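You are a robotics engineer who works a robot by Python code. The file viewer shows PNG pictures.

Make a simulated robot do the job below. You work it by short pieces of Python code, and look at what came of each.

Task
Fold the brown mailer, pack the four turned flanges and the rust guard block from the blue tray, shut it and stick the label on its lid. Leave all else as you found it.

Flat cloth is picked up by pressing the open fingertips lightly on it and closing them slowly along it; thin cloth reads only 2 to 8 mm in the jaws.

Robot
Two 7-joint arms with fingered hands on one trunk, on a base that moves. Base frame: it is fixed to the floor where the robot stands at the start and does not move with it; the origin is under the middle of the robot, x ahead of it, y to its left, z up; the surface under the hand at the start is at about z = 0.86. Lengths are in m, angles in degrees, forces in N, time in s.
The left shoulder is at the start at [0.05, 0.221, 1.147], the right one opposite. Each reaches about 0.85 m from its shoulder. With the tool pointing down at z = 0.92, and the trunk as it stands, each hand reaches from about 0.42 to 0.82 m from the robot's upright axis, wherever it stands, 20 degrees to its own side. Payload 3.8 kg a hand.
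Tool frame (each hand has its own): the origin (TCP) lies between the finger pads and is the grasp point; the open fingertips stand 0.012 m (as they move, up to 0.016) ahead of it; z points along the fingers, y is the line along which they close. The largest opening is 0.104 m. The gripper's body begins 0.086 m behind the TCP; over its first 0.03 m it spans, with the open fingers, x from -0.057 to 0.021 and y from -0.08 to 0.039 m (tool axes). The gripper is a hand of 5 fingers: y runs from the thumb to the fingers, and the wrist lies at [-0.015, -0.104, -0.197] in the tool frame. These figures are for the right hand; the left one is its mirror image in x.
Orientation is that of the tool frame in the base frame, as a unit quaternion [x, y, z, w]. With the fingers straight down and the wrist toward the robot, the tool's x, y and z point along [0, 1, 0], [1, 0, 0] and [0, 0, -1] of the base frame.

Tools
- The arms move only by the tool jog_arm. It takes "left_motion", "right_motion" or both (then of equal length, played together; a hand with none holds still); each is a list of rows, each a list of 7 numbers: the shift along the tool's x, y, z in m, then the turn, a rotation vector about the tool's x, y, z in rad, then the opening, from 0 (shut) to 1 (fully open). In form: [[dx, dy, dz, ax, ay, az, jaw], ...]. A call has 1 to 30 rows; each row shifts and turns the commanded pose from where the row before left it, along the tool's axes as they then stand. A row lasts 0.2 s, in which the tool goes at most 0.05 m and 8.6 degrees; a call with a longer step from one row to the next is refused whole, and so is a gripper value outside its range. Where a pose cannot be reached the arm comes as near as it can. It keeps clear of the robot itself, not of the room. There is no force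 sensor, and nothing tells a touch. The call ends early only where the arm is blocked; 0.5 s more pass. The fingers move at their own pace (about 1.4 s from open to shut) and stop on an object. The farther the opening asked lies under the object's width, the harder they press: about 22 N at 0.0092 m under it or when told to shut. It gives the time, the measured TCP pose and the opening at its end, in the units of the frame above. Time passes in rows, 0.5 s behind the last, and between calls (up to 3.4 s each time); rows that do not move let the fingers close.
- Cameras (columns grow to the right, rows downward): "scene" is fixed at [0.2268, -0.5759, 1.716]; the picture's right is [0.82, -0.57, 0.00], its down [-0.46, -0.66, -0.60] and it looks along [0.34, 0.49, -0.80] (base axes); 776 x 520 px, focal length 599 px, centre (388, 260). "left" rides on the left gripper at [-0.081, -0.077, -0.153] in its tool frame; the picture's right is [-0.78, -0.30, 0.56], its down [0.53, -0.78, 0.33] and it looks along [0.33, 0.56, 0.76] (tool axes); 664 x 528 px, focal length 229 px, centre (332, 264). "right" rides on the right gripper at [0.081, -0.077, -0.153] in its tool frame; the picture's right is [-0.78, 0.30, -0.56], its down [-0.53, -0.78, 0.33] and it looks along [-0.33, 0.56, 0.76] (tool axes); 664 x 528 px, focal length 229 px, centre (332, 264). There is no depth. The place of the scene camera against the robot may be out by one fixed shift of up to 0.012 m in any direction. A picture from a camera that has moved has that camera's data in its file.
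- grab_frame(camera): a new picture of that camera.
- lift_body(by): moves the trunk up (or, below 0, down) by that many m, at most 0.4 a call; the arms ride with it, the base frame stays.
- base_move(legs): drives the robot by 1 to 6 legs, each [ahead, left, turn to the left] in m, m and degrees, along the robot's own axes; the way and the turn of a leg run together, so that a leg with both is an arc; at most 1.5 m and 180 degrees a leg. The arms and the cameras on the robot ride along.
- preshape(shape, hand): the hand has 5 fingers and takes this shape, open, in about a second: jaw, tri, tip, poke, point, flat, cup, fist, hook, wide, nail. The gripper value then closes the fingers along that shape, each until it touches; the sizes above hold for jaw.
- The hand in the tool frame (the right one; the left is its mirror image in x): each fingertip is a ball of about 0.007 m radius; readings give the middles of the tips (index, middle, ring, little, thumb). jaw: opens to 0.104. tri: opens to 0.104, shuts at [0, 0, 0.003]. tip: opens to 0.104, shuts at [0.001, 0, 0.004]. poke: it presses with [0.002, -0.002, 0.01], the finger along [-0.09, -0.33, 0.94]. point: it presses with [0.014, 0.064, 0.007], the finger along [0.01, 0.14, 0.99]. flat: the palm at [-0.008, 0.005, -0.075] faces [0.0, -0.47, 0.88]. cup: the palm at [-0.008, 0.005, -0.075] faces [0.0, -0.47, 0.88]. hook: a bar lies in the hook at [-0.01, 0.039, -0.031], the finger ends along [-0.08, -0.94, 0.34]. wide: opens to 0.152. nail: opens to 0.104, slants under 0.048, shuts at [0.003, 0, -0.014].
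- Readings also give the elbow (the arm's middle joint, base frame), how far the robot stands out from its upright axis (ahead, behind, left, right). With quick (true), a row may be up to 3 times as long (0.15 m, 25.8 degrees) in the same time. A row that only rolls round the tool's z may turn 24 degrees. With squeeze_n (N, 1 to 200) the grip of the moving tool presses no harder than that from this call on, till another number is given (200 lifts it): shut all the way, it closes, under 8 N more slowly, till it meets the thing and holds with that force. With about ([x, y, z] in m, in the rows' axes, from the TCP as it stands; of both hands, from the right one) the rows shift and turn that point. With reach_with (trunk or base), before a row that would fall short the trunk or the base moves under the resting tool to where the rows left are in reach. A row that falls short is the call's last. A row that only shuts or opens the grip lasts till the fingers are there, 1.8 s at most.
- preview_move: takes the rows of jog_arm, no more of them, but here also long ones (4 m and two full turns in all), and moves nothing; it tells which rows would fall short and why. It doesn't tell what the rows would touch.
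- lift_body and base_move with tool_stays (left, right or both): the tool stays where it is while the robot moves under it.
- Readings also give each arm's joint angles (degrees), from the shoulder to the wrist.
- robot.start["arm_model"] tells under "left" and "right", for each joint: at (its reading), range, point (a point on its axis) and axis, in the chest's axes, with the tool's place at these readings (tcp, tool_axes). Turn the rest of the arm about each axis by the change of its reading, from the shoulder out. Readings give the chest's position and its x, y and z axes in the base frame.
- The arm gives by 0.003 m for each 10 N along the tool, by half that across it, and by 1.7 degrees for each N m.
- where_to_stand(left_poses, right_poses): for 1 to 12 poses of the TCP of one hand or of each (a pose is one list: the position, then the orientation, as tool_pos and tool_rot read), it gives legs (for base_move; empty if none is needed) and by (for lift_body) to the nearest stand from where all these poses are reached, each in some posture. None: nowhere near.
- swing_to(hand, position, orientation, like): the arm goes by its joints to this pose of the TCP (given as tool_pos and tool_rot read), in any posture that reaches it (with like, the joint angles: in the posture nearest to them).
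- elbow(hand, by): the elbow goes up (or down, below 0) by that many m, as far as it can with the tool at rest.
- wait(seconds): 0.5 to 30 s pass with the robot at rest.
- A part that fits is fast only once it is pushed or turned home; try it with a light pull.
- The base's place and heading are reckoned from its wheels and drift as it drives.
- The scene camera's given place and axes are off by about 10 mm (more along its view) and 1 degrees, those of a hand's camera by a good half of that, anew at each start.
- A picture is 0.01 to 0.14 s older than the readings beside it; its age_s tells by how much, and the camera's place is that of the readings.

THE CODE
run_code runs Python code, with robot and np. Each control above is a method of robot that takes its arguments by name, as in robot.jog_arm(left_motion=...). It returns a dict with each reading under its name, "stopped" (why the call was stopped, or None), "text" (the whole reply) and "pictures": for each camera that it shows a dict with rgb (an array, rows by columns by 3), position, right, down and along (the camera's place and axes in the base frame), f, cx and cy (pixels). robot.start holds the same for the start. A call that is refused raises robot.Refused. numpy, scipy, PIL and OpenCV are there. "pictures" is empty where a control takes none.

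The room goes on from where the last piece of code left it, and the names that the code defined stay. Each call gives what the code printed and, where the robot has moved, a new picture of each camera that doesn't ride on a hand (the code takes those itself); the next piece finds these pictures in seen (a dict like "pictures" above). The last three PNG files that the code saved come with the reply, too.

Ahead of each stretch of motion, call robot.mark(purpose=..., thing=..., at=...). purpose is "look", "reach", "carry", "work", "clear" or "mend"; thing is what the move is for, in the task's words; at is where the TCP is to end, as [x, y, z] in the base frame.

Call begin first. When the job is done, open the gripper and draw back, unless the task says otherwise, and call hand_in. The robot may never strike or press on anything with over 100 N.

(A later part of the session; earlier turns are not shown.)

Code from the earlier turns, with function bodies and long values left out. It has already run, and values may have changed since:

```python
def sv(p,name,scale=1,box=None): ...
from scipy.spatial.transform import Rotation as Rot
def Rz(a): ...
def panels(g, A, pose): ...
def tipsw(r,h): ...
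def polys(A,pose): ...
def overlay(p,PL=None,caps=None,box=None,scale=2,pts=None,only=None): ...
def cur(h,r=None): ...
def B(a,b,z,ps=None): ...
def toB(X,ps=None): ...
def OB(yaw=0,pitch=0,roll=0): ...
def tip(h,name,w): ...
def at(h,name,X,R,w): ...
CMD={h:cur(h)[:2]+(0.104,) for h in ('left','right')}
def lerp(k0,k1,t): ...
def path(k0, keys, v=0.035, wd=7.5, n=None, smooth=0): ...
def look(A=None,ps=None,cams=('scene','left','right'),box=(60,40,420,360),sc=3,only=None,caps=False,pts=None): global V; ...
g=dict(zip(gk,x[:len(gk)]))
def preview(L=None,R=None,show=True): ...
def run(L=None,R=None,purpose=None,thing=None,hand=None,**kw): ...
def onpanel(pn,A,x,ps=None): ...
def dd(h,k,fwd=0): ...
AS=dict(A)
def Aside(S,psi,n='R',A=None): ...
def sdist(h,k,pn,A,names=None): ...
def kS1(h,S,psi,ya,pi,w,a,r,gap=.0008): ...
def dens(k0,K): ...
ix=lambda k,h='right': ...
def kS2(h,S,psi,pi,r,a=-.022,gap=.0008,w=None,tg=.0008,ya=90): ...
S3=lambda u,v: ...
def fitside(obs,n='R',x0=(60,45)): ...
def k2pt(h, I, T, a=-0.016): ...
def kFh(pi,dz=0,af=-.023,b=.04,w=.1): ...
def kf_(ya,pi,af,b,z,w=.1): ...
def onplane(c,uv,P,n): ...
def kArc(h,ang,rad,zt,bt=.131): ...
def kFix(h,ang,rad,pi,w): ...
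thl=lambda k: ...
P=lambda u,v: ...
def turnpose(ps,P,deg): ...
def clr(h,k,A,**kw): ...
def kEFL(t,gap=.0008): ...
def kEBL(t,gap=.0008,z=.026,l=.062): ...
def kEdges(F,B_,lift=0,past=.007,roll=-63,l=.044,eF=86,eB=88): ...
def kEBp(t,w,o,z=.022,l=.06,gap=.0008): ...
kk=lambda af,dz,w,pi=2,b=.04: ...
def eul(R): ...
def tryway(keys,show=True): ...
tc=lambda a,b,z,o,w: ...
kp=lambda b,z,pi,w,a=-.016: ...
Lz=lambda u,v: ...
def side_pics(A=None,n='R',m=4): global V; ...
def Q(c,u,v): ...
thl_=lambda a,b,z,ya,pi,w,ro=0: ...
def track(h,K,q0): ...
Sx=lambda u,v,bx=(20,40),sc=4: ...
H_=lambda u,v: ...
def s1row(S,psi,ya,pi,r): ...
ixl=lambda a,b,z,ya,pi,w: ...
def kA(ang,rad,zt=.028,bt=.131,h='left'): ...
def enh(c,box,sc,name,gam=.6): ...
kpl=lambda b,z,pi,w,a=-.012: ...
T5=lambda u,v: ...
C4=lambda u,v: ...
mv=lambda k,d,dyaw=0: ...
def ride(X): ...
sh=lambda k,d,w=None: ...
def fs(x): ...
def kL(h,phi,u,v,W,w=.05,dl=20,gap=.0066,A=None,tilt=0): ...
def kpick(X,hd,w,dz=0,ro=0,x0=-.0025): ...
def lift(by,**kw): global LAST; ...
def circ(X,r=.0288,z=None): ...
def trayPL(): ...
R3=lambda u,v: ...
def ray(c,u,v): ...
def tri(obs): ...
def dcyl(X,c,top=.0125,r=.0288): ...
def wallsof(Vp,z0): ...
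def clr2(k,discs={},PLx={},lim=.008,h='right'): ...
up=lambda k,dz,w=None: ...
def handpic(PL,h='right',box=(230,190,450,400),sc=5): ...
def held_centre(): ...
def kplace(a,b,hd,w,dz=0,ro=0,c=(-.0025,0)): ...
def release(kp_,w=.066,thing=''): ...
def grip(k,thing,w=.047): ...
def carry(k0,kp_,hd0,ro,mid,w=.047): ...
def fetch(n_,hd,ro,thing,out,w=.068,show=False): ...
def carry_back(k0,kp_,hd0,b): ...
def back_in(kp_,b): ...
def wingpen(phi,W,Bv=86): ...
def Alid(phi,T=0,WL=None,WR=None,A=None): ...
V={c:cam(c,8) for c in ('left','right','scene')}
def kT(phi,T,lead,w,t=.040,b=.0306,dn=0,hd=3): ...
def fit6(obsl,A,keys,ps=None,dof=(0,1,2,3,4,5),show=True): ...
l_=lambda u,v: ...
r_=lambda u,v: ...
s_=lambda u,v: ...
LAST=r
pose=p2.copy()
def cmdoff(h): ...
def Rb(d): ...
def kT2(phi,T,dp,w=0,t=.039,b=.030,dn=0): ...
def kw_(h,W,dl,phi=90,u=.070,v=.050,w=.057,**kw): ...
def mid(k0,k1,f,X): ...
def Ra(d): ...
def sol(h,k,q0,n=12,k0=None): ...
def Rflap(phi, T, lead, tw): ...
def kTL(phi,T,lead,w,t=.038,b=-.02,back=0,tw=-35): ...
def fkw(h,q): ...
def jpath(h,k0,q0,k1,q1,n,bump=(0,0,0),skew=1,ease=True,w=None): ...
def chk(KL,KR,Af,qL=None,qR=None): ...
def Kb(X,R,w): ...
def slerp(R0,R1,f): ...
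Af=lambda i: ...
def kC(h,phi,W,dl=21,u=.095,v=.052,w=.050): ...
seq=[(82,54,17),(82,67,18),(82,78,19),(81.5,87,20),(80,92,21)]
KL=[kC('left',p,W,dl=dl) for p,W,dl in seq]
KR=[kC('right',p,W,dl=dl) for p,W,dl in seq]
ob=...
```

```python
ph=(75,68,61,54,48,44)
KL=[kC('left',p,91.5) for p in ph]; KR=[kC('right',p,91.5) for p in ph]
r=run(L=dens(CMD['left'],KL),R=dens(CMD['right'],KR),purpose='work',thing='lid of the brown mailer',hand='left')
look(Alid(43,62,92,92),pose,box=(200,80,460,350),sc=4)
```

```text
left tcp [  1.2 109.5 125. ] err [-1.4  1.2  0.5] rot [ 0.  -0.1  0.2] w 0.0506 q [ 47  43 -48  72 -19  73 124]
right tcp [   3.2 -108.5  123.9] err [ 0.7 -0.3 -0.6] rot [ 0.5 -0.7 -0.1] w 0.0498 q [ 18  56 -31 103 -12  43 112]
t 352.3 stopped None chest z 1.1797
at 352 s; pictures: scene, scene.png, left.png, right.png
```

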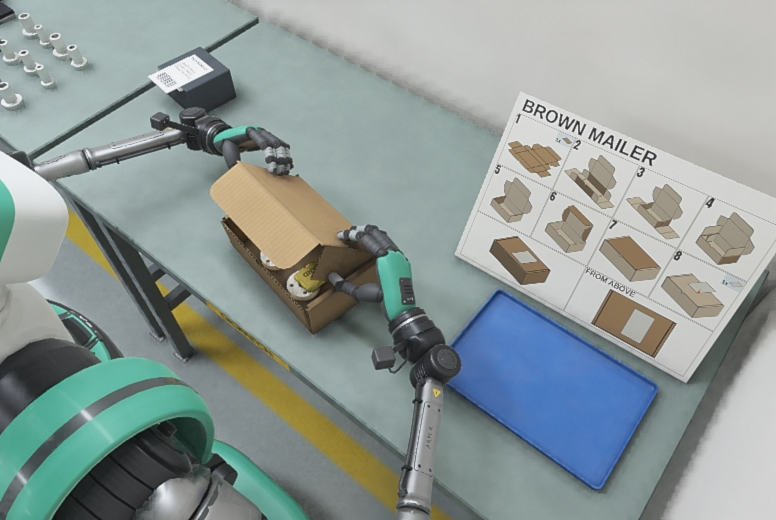

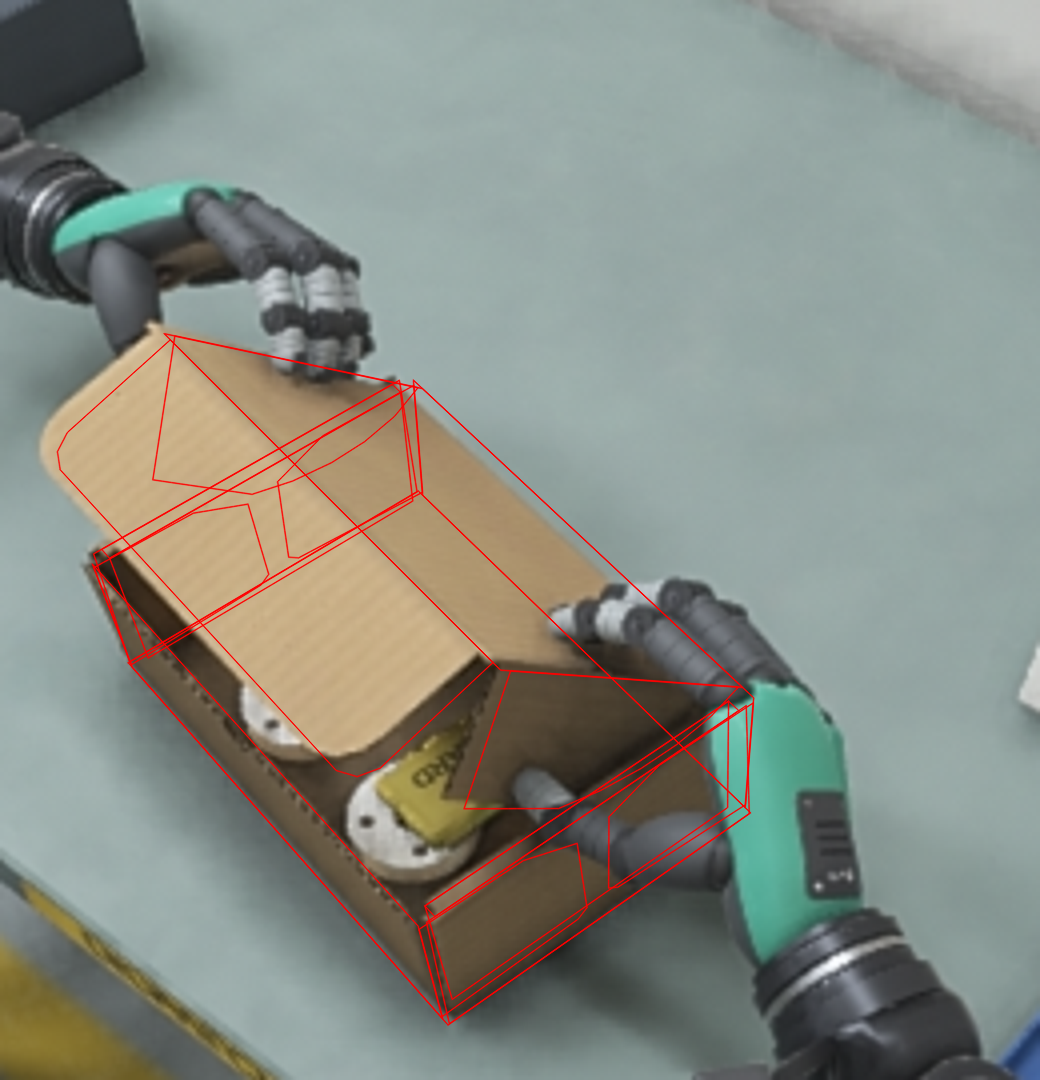

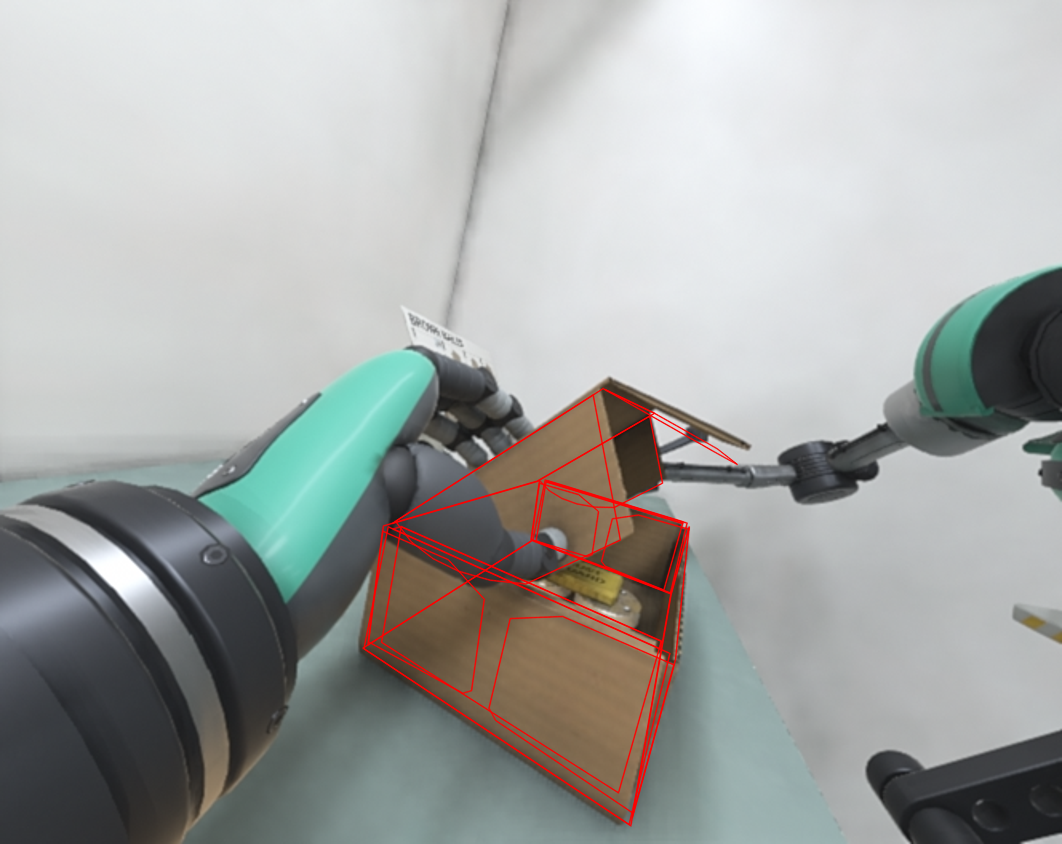

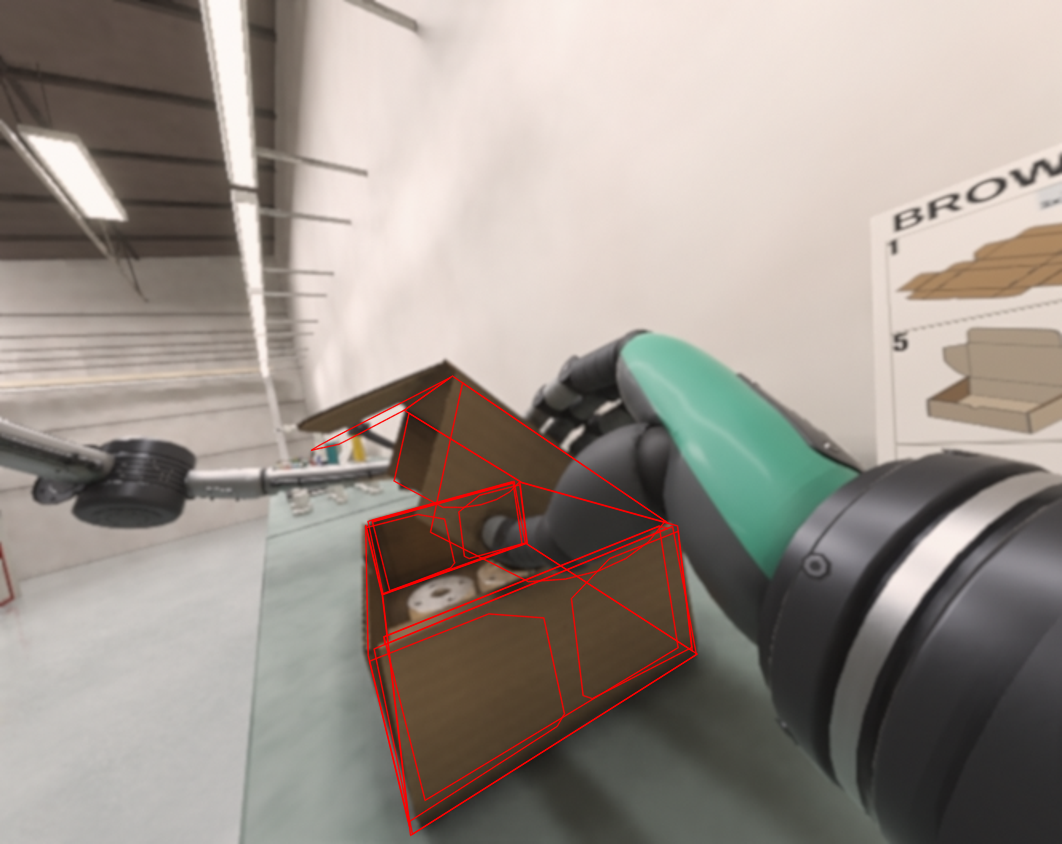

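```python
enh('left',(215,215,485,525),3,'l.png',gam=.7)
enh('right',(170,205,450,528),3,'r.png',gam=.6)
enh('scene',(200,140,400,345),5,'s.png',gam=.7)
```

```text
at 352 s; pictures: l.png, r.png, s.png
```

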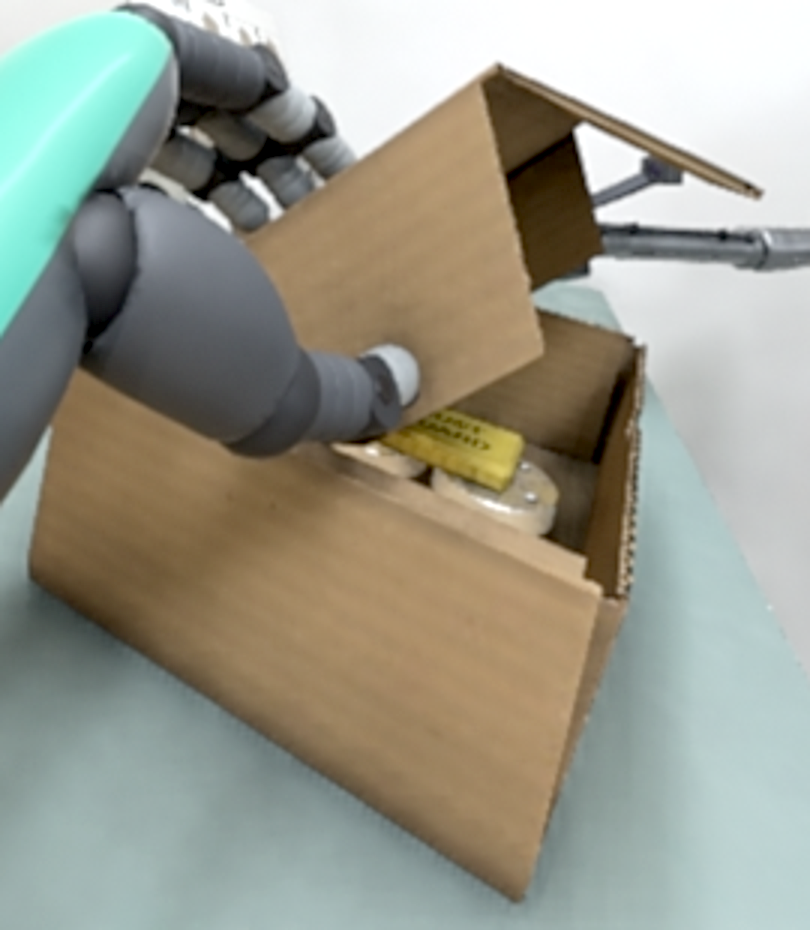

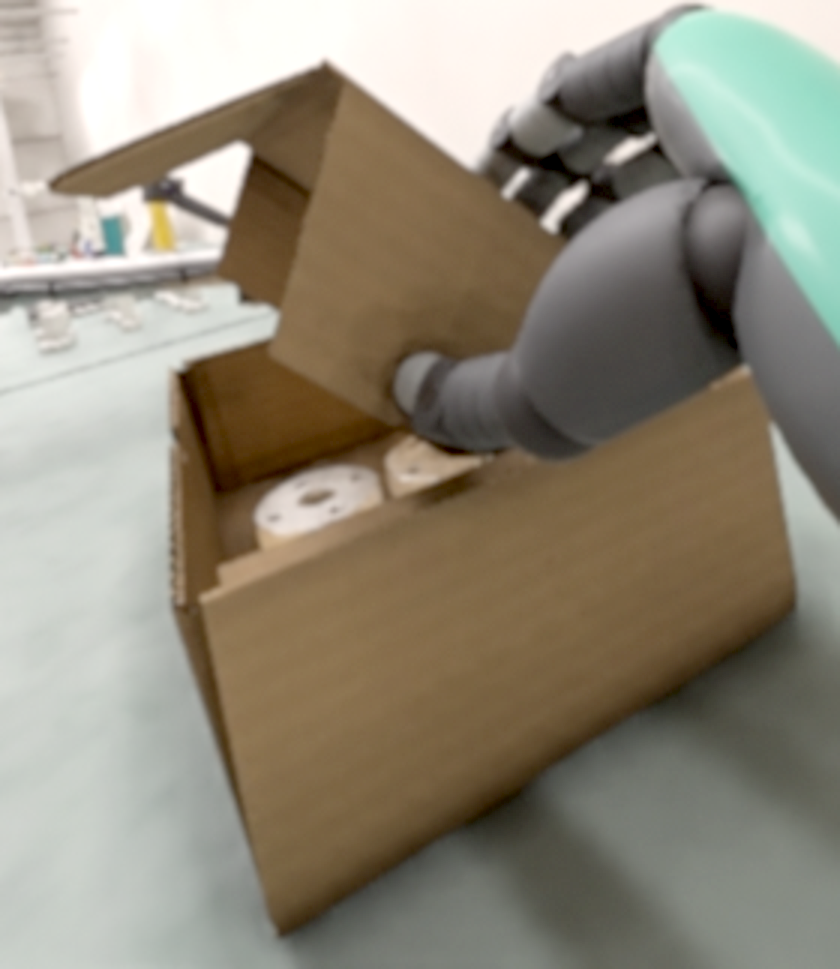

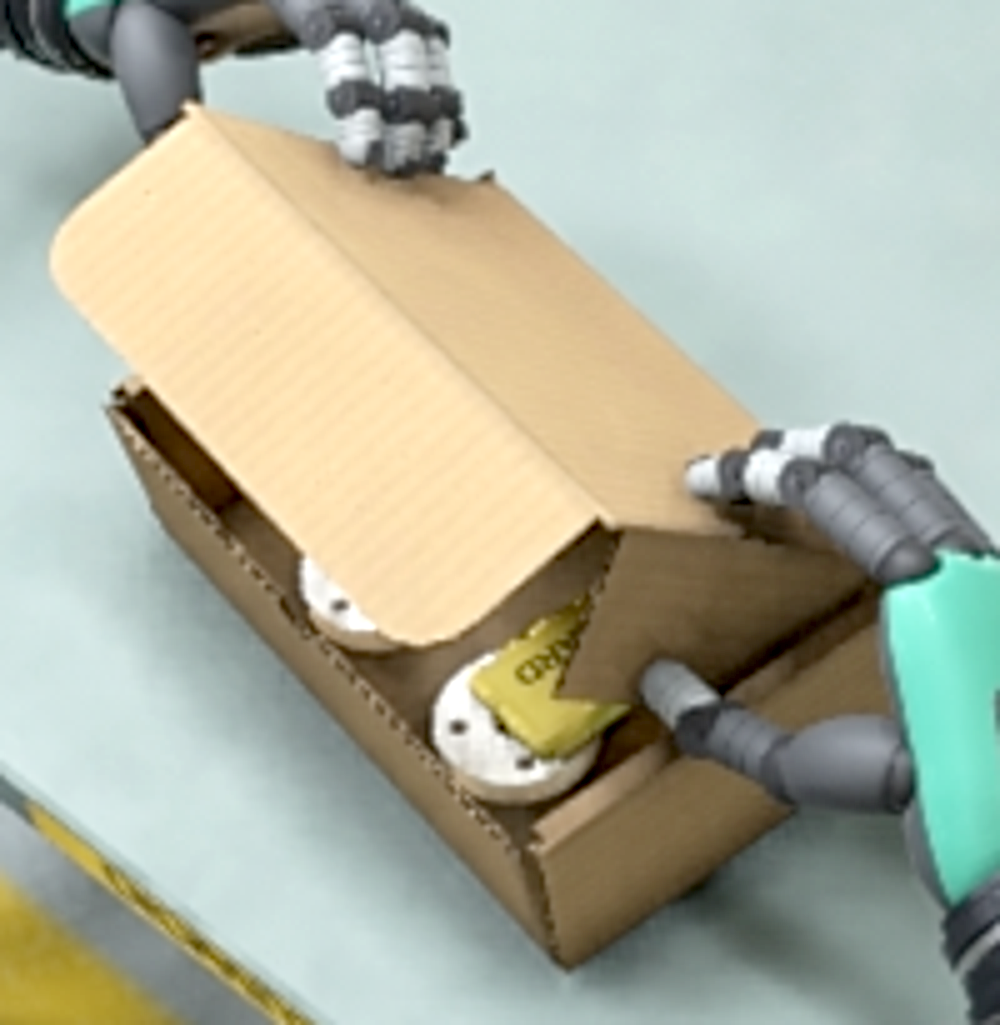

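```python
print(np.round((np.linalg.inv(panels(g,AS,pose)['T'])@np.c_[polys(AS,pose)['T'],np.ones(len(polys(AS,pose)['T']))].T).T[:,:2]*1000))
ob=[('left','wAL',Q('left',543,354)),('left','lFL',Q('left',499,65)),('left','wAR',Q('left',603,250)),('left','fTopR',Q('left',644,347)),('left','fTopL',Q('left',626,598)),('left','sFL',Q('left',601,590)),('left',('base',-g['Ds'],g['W2']),Q('left',520,902)),('left',('base',g['Ds'],g['W2']),Q('left',28,575)),('left',('T',.066,.092),Q('left',762,194)),
('right','wAR',Q('right',268,353)),('right','lFR',Q('right',325,62)),('right','wAL',Q('right',218,275)),('right','fTopL',Q('right',172,372)),('right','fTopR',Q('right',176,606)),('right','sFR',Q('right',200,598)),('right',('base',-g['Ds'],-g['W2']),Q('right',281,936)),('right',('base',g['Ds'],-g['W2']),Q('right',798,605)),('right',('T',.066,-.092),Q('right',52,186)),
('scene','lFL',Q('scene',190,103)),('scene','lFR',Q('scene',608,526)),('scene','wAR',Q('scene',555,696)),('scene','fTopL',Q('scene',108,408)),('scene','bTopL',Q('scene',490,175)),('scene',('base',-g['Ds'],-g['W2']),Q('scene',568,970))]
A1,p1=fit6(ob,Alid(44,62,92,92),['LID','B','F','T','WL','WR'],dof=(0,1,5))
A1,p1b=fit6(ob,Alid(44,62,92,92),['LID','B','F','T','WL','WR'])
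for h in ('left','right'): print(h,np.round(toB(tipsw(LAST,h))*1000,1).tolist())
```

```text
[[   0. -108.]
 [  55. -108.]
 [  63. -104.]
 [  67.  -96.]
 [  67.   96.]
 [  63.  104.]
 [  55.  108.]
 [   0.  108.]]
{'LID': 40.6, 'B': 93.5, 'F': 86.1, 'T': 60.5, 'WL': 88.7, 'WR': 95.7} phi 45.8 d [2.2 1.8 0.  0.  0.  0.2] res [ 0.4  0.3 -0.2 -0.7  1.8  0.7  1.2 -1.   0.2  0.1  0.2 -3.5  1.7 -0.  -0.1 -1.1 -0.6 -3.  -0.4  1.1 -0.   2.7 -1.5  0.4  0.2 -0.7  0.6  1.8  1.4 -1.9 -2.1
 -0.7 -0.7 -0.1  1.1  0.2  0.3  0.5  1.4 -0.1 -0.5 -0.3  0.3 -0.7  1.   1.4 -0.6  0.3]
{'LID': 41.3, 'B': 92.6, 'F': 86.4, 'T': 60.6, 'WL': 91.0, 'WR': 94.9} phi 46.0 d [ 2.8  1.1  0.3 -0.4 -0.8  0.2] res [ 0.3  0.2  0.  -0.1  1.8  0.2  1.2 -1.  -0.3  2.2  0.4 -1.1  0.5  0.5  0.2 -2.3 -0.7 -1.6 -0.1  0.3 -0.8  1.5 -1.1  0.9  0.5  0.3  0.6  2.2  0.6 -1.3 -1.1
 -0.1 -0.1 -2.1  0.9  0.1  0.   0.6  0.9 -0.6 -0.1 -0.3  0.6 -0.   1.4  1.  -0.   0.5]
left [[16.8, 94.2, 149.9], [29.7, 93.9, 138.0], [42.0, 97.9, 127.7], [56.0, 108.0, 121.8], [-21.9, 118.0, 102.1]]
right [[19.0, -94.2, 149.1], [29.8, -93.7, 137.6], [43.6, -96.4, 128.0], [60.2, -107.8, 120.9], [-19.5, -117.2, 101.8]]
at 352 s; pictures: none, as the robot has not moved
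```

```python
pose=pose.copy(); pose[:2]=p1[:2]; pose[3]=p1[3]; AS.update(F=86.3,B=90,WL=90,WR=90)
def AA(phi,T,Bv=88): return Alid(phi,T,A=dict(AS,B=Bv))
def kA(phi,T,pitch,t=.046,b=.05,w=.05,gap=.0068,hd=5,Bv=88):
    A=AA(phi,T,Bv); return at('right','thumb',onpanel('T',A,(t,b,-gap)),OB(hd,pitch),w)
for nm,(phi,T,pitch,t,Bv) in dict(take=(43,72,28,.048,90),mid=(32,90,36,.045,87),entry=(22,96,40,.043,86)).items():
  for hd in (0,12):
    k=kA(phi,T,pitch,t=t,hd=hd,Bv=Bv)
    for q0 in ([50,20,-60,120,-20,-95,60],[120,10,-110,120,30,-95,120]):
        print(nm,hd,np.round(toB(k[0])*1000),round(dd('right',k),3),clr('right',k,AA(phi,T,Bv),q=np.array(q0,float),other=cur('left'),lim=.02))
k=at('right','index',B(-.05,.05,.081),OB(5,5),.05); print(clr('right',k,AA(0,82,87),q=np.array([70,20,-70,120,0,-95,80.])))
def kB(z=.060,tilt=25,dl=18,w=.062,a=.0935,b=.100):
    R=Rz(pose[3])@Rot.from_rotvec([0,0,np.radians(-dl)]).as_matrix()@Rz(-pose[3])@Ra(tilt)@kL('left',90,.07,.05,90,dl=0,A=dict(AS,B=90))[0][1]
    return at('left','index',B(a,b,z),R,w)
for tilt in (10,20,30):
  for z in (.06,.07):
    k=kB(z=z,tilt=tilt); print(tilt,z,np.round(toB(np.array([k[0]+k[1]@tip('left',n,k[2]) for n in ('index','middle','ring','thumb')]))*1000).tolist(),round(dd('left',k),3),clr('left',k,AA(40,75,86),q=np.array(LAST['left_joint angles'],float),lim=.02))
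```

```text
take 0 [-50.  50. 178.] 0.365 q[33, -11, -57, 120, -45, -108, 42] LID:index3,9 T:thumb3,0
take 0 [-50.  50. 178.] 0.365 q[121, 5, -106, 120, 51, -103, 124] LID:index3,9 T:thumb3,0
take 12 [-50.  56. 178.] 0.338 q[45, 2, -61, 125, -23, -108, 50] LID:index3,8 T:thumb3,0
take 12 [-50.  56. 178.] 0.338 q[116, 12, -104, 126, 40, -97, 115] LID:index3,8 T:thumb3,0
mid 0 [-51.  50. 141.] 0.366 q[32, -2, -66, 119, -49, -103, 53] LID:index3,7 T:thumb3,0
mid 0 [-51.  50. 141.] 0.366 q[114, 0, -112, 119, 39, -111, 129] LID:index3,7 T:thumb3,0
mid 12 [-51.  55. 141.] 0.336 q[37, 7, -67, 126, -35, -97, 55] LID:index3,6 T:thumb3,0 hand:index3,index3,34
mid 12 [-51.  55. 141.] 0.336 q[109, 9, -111, 126, 25, -104, 120] LID:index3,6 T:thumb3,0 hand:index3,index3,34
entry 0 [-52.  50. 114.] 0.374 q[29, 2, -69, 117, -54, -98, 59] F:thumb3,15 LID:index3,5 T:thumb3,0
entry 0 [-52.  50. 114.] 0.374 q[108, -2, -116, 117, 30, -115, 131] F:thumb3,15 LID:index3,5 T:thumb3,0
entry 12 [-52.  55. 114.] 0.343 q[34, 11, -70, 124, -42, -92, 60] F:thumb3,15 LID:index3,4 T:thumb3,0
entry 12 [-52.  55. 114.] 0.343 q[103, 7, -115, 124, 15, -108, 120] F:thumb3,15 LID:index3,4 T:thumb3,0
q[70, 14, -79, 120, 25, -112, 91] LID:index3,0
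10 0.06 [[94.0, 100.0, 60.0], [94.0, 102.0, 43.0], [96.0, 109.0, 27.0], [22.0, 126.0, 54.0]] 0.572 q[64, 41, -76, 58, -16, 63, 156] base:little3,20 B:index3,2 LID:index3,9 EBL:thumb3,-1 SL:thumb3,-3 RL:thumb3,15 IL:thumb3,3 WL:thumb3,8 table:little3,10
10 0.07 [[94.0, 100.0, 70.0], [94.0, 102.0, 53.0], [96.0, 109.0, 37.0], [22.0, 126.0, 64.0]] 0.568 q[65, 42, -77, 59, -15, 63, 157] B:index3,1 LID:index3,2 EBL:thumb3,-1 SL:thumb3,-3 RL:thumb3,5 IL:thumb3,3 WL:thumb3,6 table:little3,20
20 0.06 [[94.0, 100.0, 60.0], [95.0, 105.0, 44.0], [98.0, 114.0, 29.0], [22.0, 127.0, 55.0]] 0.555 q[68, 45, -79, 65, -22, 57, 158] B:index3,2 LID:index2,8 EBL:thumb3,0 SL:thumb3,-3 RL:thumb1,14 IL:thumb3,4 WL:thumb3,9 table:little3,15
20 0.07 [[94.0, 100.0, 70.0], [95.0, 105.0, 54.0], [98.0, 114.0, 39.0], [22.0, 127.0, 65.0]] 0.552 q[69, 46, -80, 66, -22, 57, 159] B:index3,1 LID:index3,2 EBL:thumb3,0 SL:thumb3,-2 RL:thumb3,5 IL:thumb3,4 WL:index2,7
30 0.06 [[94.0, 100.0, 60.0], [96.0, 108.0, 45.0], [100.0, 119.0, 32.0], [23.0, 128.0, 56.0]] 0.537 q[73, 48, -83, 72, -30, 51, 161] B:index3,2 LID:index2,6 EBL:thumb3,1 SL:thumb3,-2 RL:thumb1,12 IL:thumb3,5 WL:thumb3,9
30 0.07 [[94.0, 100.0, 70.0], [96.0, 108.0, 55.0], [100.0, 119.0, 42.0], [23.0, 128.0, 66.0]] 0.534 q[75, 49, -84, 73, -30, 51, 162] B:index3,1 LID:index3,2 EBL:thumb3,1 SL:thumb3,-2 RL:thumb3,5 IL:thumb3,5 WL:index2,7
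at 352 s; pictures: none, as the robot has not moved
```

```python
Anow=AA(46,61,92)
print(np.round(toB(CMD['right'][0])*1000), np.round(toB(CMD['left'][0])*1000))
k0=CMD['right']; kpre=kA(45,61,27,t=.049,gap=.014,hd=10,Bv=92); Re=kpre[1]
KR=path(k0,[sh(k0,(-.004,-.026,.022)),Kb((-8,-125,232),slerp(k0[1],Re,.1),.05),Kb((-10,20,250),slerp(k0[1],Re,.42),.05),Kb((-40,58,222),slerp(k0[1],Re,.8),.05),kpre],v=.04,wd=8,smooth=2)
KL=path(CMD['left'],[lerp(CMD['left'],kL('left',41,.095,.052,91.5,w=.05,dl=21,A=dict(AS,B=88))[0],1)],n=3); KL+= [KL[-1]]*(len(KR)-3)
print(np.round(toB(KL[-1][0])*1000))
chk(KL,KR,Anow); preview(L=KL,R=KR+[kA(43,72,28,hd=10,Bv=90),kA(32,90,36,hd=10),kA(22,96,40,t=.043,hd=10,Bv=86)])
```

```text
[  -0. -110.  124.] [  1. 106. 124.]
[ -3. 108. 120.]
0 L[0, 107, 123] 0.54 q[50, 44, -53, 71, -15, 73, 121] LID:index3,-1 WL:thumb3,-3 | R[-4, -131, 153] 0.41 q[18, 64, -30, 108, -5, 42, 112] 
1 L[-1, 108, 122] 0.54 q[52, 45, -57, 71, -12, 73, 118] LID:index3,-3 WL:thumb3,-2 | R[-6, -130, 190] 0.38 q[21, 72, -30, 115, 1, 35, 111] 
2 L[-3, 108, 120] 0.54 q[53, 46, -60, 71, -9, 73, 115] LID:index3,-5 WL:thumb3,-2 | R[-8, -112, 221] 0.35 q[29, 77, -35, 122, 3, 24, 113] LID:thumb3,11
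3 L[-3, 108, 120] 0.54 q[55, 47, -63, 71, -7, 73, 114] LID:index3,-5 WL:thumb3,-2 | R[-9, -79, 236] 0.32 q[53, 78, -56, 129, -1, 9, 120] 
4 L[-3, 108, 120] 0.54 q[56, 47, -66, 71, -5, 73, 113] LID:index3,-5 WL:thumb3,-2 | R[-9, -42, 242] 0.31 q[86, 74, -86, 132, 4, -6, 117] 
5 L[-3, 108, 120] 0.54 q[58, 48, -68, 71, -4, 73, 112] LID:index3,-5 WL:thumb3,-2 | R[-11, -9, 245] 0.29 q[92, 66, -89, 135, 17, -23, 107] 
6 L[-3, 108, 120] 0.54 q[59, 48, -69, 71, -3, 73, 111] LID:index3,-5 WL:thumb3,-2 | R[-15, 15, 244] 0.29 q[90, 58, -84, 136, 22, -39, 100] 
7 L[-3, 108, 120] 0.54 q[60, 48, -71, 71, -2, 73, 111] LID:index3,-5 WL:thumb3,-2 | R[-20, 32, 240] 0.29 q[88, 50, -80, 136, 24, -55, 97] 
8 L[-3, 108, 120] 0.54 q[60, 48, -72, 71, -1, 73, 110] LID:index3,-5 WL:thumb3,-2 | R[-27, 42, 234] 0.29 q[88, 42, -78, 136, 24, -69, 95] 
9 L[-3, 108, 120] 0.54 q[61, 48, -73, 71, 0, 73, 110] LID:index3,-5 WL:thumb3,-2 | R[-34, 50, 227] 0.30 q[89, 34, -79, 134, 24, -82, 94] 
10 L[-3, 108, 120] 0.54 q[61, 49, -74, 71, 0, 73, 110] LID:index3,-5 WL:thumb3,-2 | R[-41, 55, 219] 0.31 q[93, 27, -83, 131, 25, -93, 96] 
11 L[-3, 108, 120] 0.54 q[62, 49, -74, 71, 1, 73, 109] LID:index3,-5 WL:thumb3,-2 | R[-48, 56, 209] 0.33 q[100, 20, -88, 128, 30, -100, 100] 
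12 L[-3, 108, 120] 0.54 q[62, 49, -75, 71, 1, 73, 109] LID:index3,-5 WL:thumb3,-2 | R[-54, 55, 199] 0.34 q[109, 13, -95, 125, 38, -104, 107] T:thumb3,5
preview(16 rows): every row is in reach
at 352 s; pictures: scene
```

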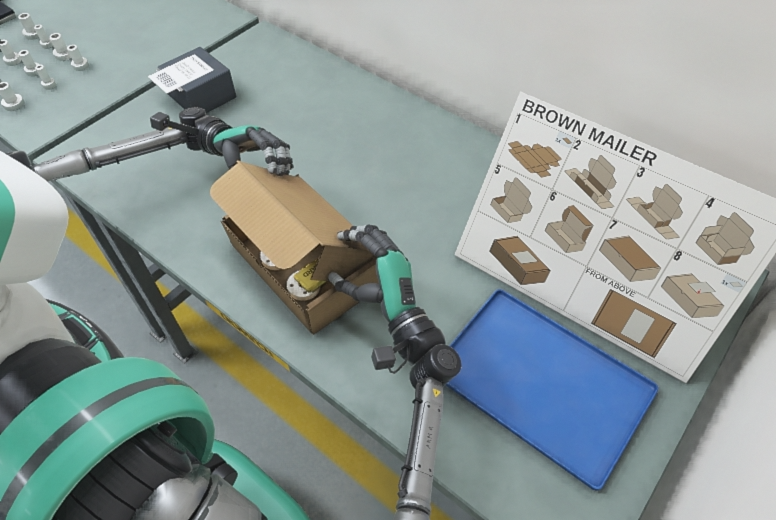

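```python
kl=kL('left',41,.095,.052,87,w=.05,dl=23,A=dict(AS,B=88))[0]; print(np.round(toB(kl[0])*1000), np.round(toB(kl[0]+kl[1]@tip('left','index',.05))*1000))
KR=dens(CMD['right'],[lerp(CMD['right'],KR[0],.45)]+KR); KL=path(CMD['left'],[kl],n=2); KL+=[KL[-1]]*(len(KR)-2)
r=run(L=KL,R=KR,purpose='reach',thing='tuck flap of the brown mailer',hand='right')
look(AA(44.5,61,92),pose,box=(180,80,440,350),sc=4)
for h in ('left','right'): print(h,np.round(toB(tipsw(LAST,h))*1000,1).tolist())
```

```text
[ -2. 111. 120.] [ 11.  95. 145.]
left tcp [ -3.  111.7 119.9] err [-0.6  0.5 -0.4] rot [-0.1 -0.  -0.2] w 0.0499 q [ 48  43 -48  71 -20  76 122]
right tcp [-52.8  57.7 196.7] err [ 1.5  2.9 -2.3] rot [ 0.3 -0.5 -0.4] w 0.0492 q [ 139    5 -113  124   58  -84  126]
t 356.4 stopped None chest z 1.1779
left [[9.4, 96.1, 143.4], [24.3, 95.0, 133.9], [37.2, 98.9, 124.4], [51.8, 108.7, 119.5], [-23.1, 121.3, 95.5]]
right [[-24.0, 68.3, 208.8], [-21.8, 52.7, 207.8], [-19.4, 35.3, 211.4], [-20.9, 18.9, 223.7], [-79.2, 52.6, 178.9]]
at 356 s; pictures: scene, scene.png, left.png, right.png
```

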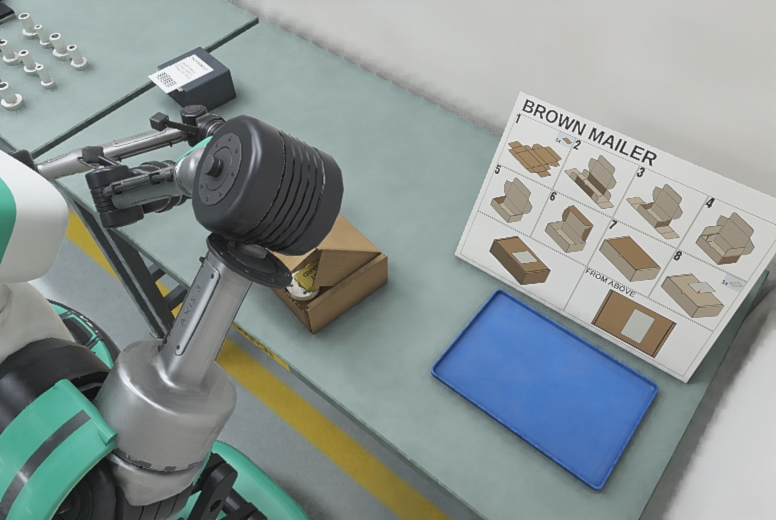

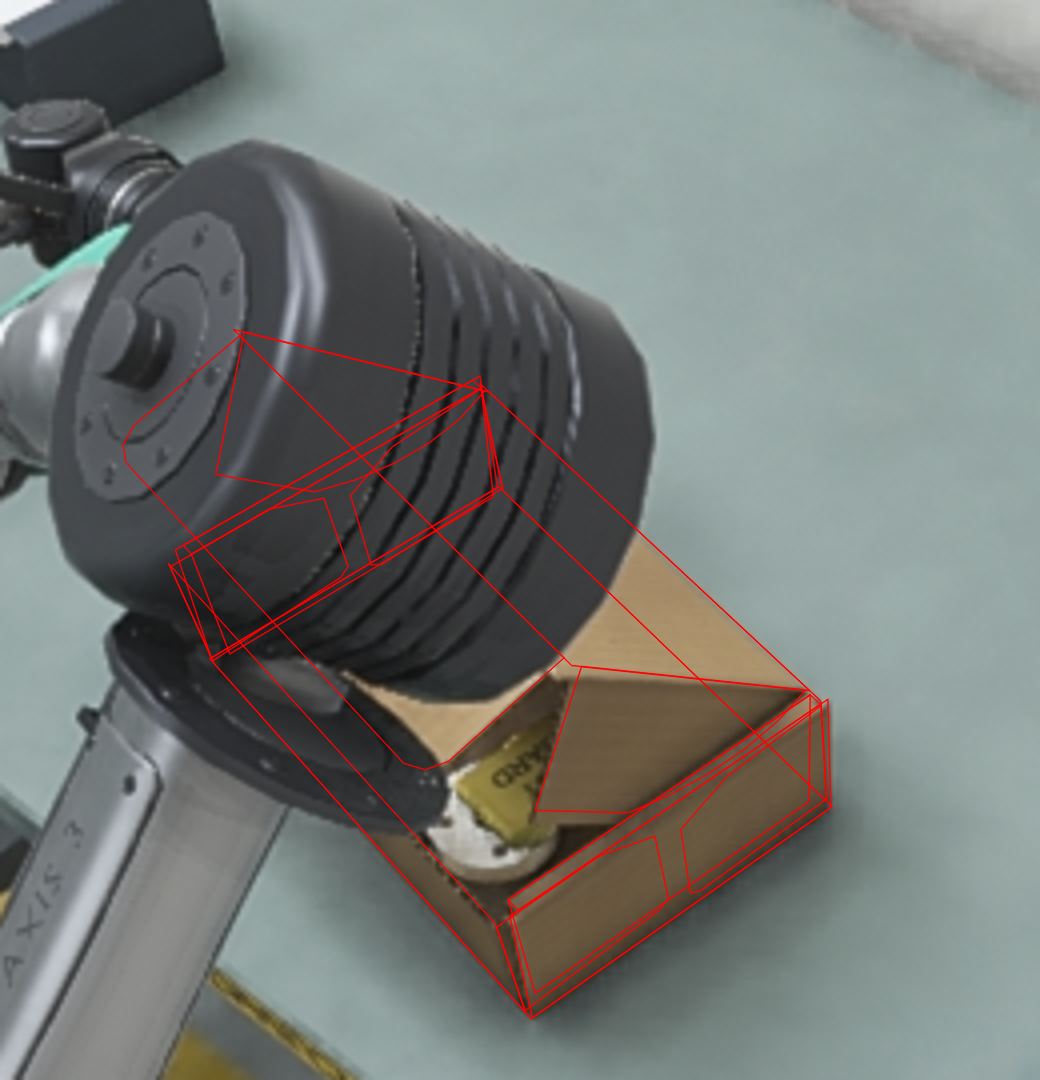

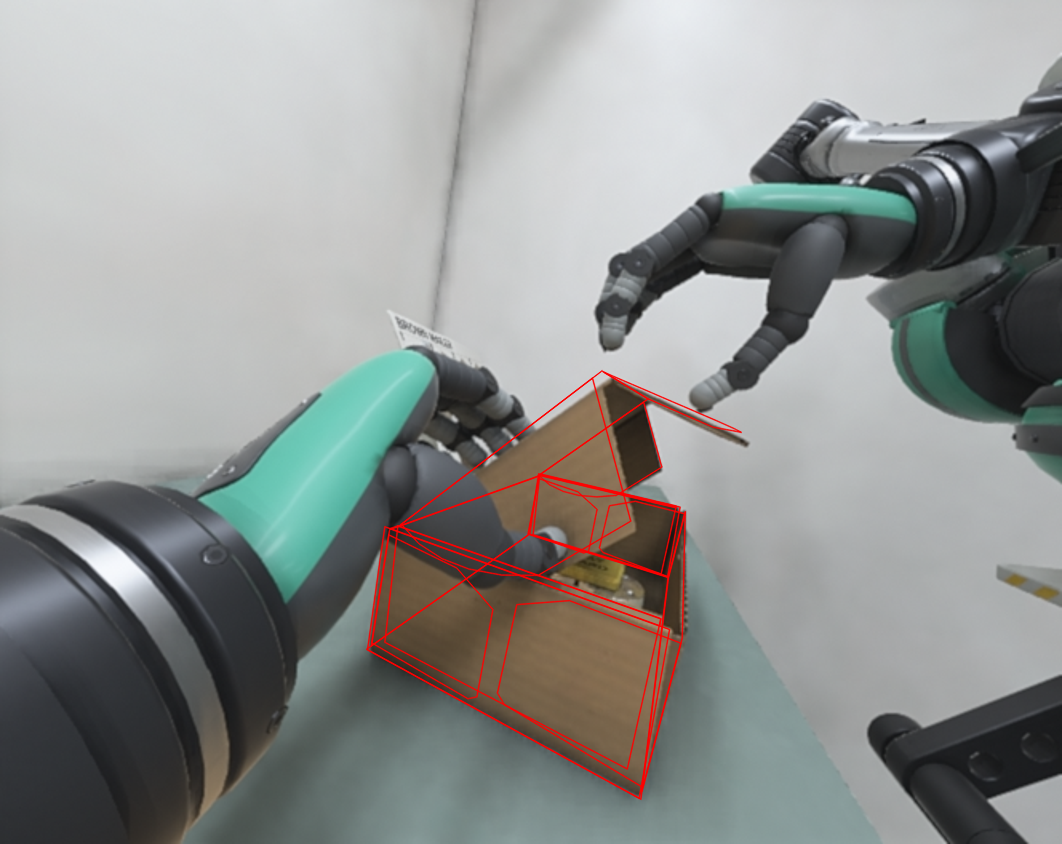

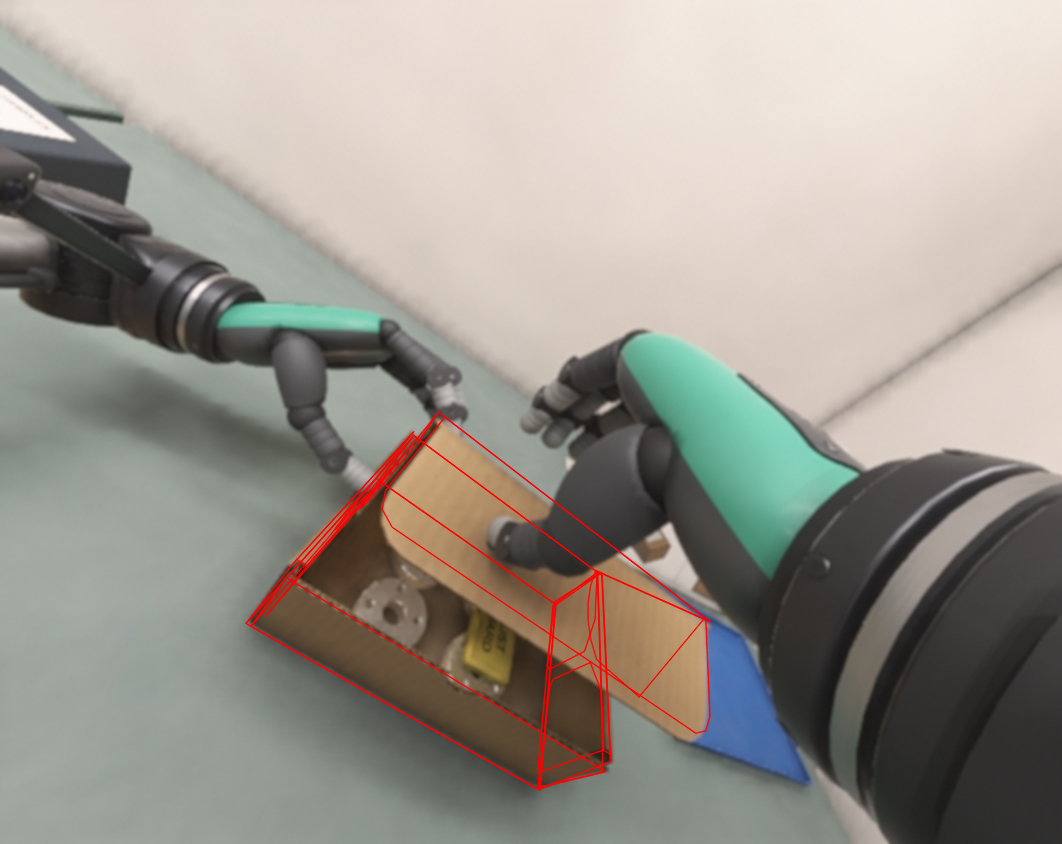

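```python
ob=[('left','wAL',H_(636,533)),('left','lFL',H_(611,378)),('left',('T',.066,.092),H_(748,444)),('left','fTopL',H_(684,639)),('left',('base',-g['Ds'],g['W2']),H_(639,795)),('left',('base',g['Ds'],g['W2']),H_(369,649)),
('right','lFL',H_(440,421)),('right','lFR',H_(706,627)),('right',('base',-g['Ds'],g['W2']),H_(249,622)),('right',('base',-g['Ds'],-g['W2']),H_(541,787))]
A1,p1=fit6(ob,AA(43,61,92),['LID','B','T'],dof=(0,1,5))
KR=[kA(42.5,61,27,t=.049,gap=.009,hd=10,Bv=93),kA(42,68,28,t=.0485,gap=.0055,hd=10,Bv=92),kA(40.5,75,29,t=.048,gap=.004,hd=10,Bv=91)]
print([np.round(toB(k[0]+k[1]@tip('right','thumb',k[2]))*1000,1) for k in KR])
KE=[kA(34,86,33,t=.046,hd=10,Bv=88,w=.056,gap=.003),kA(27,95,36,t=.044,hd=10,Bv=87,w=.056,gap=.002),kA(20,96,37,t=.043,hd=10,Bv=87,w=.056,gap=.002)]
chk(None,KR+KE,lambda i:AA(*[(42.5,61,93),(42,68,92),(40.5,75,91),(34,86,88),(27,95,87),(20,96,87)][i]))
preview(R=KR+KE)
```

```text
{'LID': 44.2, 'B': 93.2, 'T': 60.5} phi 42.6 d [ 0.6 -0.7  0.   0.   0.   0.5] res [-0.2 -1.2  0.2  1.  -1.2 -0.5 -0.8 -1.8  0.6  0.3 -0.9  0.3 -4.8  0.1  1.2  1.4 -0.7  1.  -0.  -0.3]
[array([-85.8,  50. , 170.8]), array([-82. ,  50. , 160.6]), array([-79.2,  50. , 150. ])]
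0 | R[-59, 55, 187] 0.34 q[128, 9, -108, 125, 51, -92, 122] T:thumb3,2
1 | R[-55, 55, 177] 0.34 q[122, 10, -107, 125, 45, -96, 120] LID:index3,9 T:thumb3,-2
2 | R[-53, 55, 167] 0.34 q[118, 10, -107, 125, 41, -98, 120] LID:index3,6 T:thumb3,-3
3 | R[-47, 55, 146] 0.34 q[113, 9, -110, 125, 32, -102, 120] LID:index3,10 T:thumb3,-4
4 | R[-44, 55, 126] 0.34 q[106, 9, -111, 124, 22, -105, 119] LID:index3,10 T:thumb3,-5 hand:index3,index3,26
5 | R[-46, 55, 108] 0.35 q[98, 10, -111, 123, 14, -108, 115] F:thumb3,11 LID:index3,7 T:thumb3,-5
preview(6 rows): every row is in reach
at 356 s; pictures: scene
```

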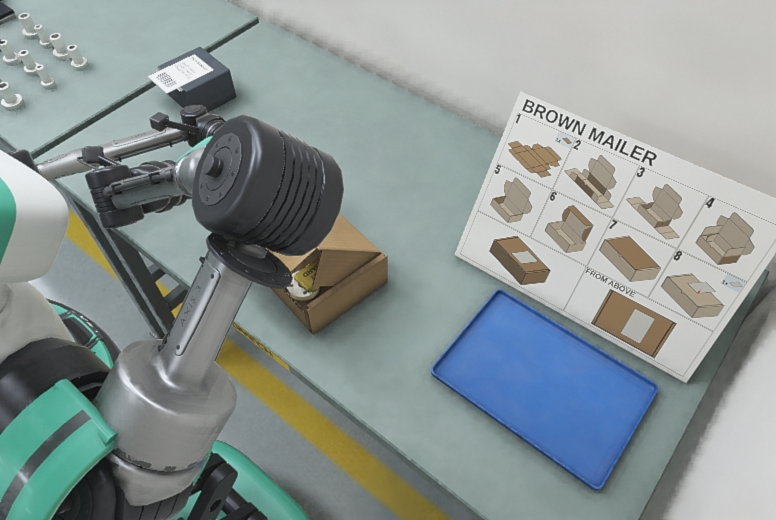

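```python
r=run(R=dens(CMD['right'],KR),purpose='work',thing='tuck flap of the brown mailer',hand='right')
look(AA(40.5,75,91),pose,cams=('left','right'))
for h in ('left','right'): print(h,np.round(toB(tipsw(LAST,h))*1000,1).tolist())
sv(overlay(V['left'],polys(AA(40.5,75,91),pose),None,(300,170,520,420),4),'l.png')
```

```text
left tcp [ -3.6 111.5 119.9] err [-1.1  0.3 -0.4] rot [ 0.1 -0.1 -0.1] w 0.0498 q [ 48  43 -48  70 -20  76 122]
right tcp [-51.7  57.6 167. ] err [ 1.   2.9 -0.3] rot [ 0.  -0.5  0.2] w 0.0494 q [ 135    2 -117  125   52  -86  131]
t 357.4 stopped None chest z 1.179
left [[8.9, 95.7, 143.4], [23.8, 94.7, 133.9], [36.7, 98.7, 124.4], [51.3, 108.6, 119.5], [-23.7, 121.1, 95.5]]
right [[-23.5, 68.4, 180.1], [-21.0, 52.9, 179.1], [-18.6, 35.5, 182.8], [-20.3, 19.0, 195.0], [-79.1, 53.2, 148.3]]
at 357 s; pictures: scene, left.png, right.png, l.png
```

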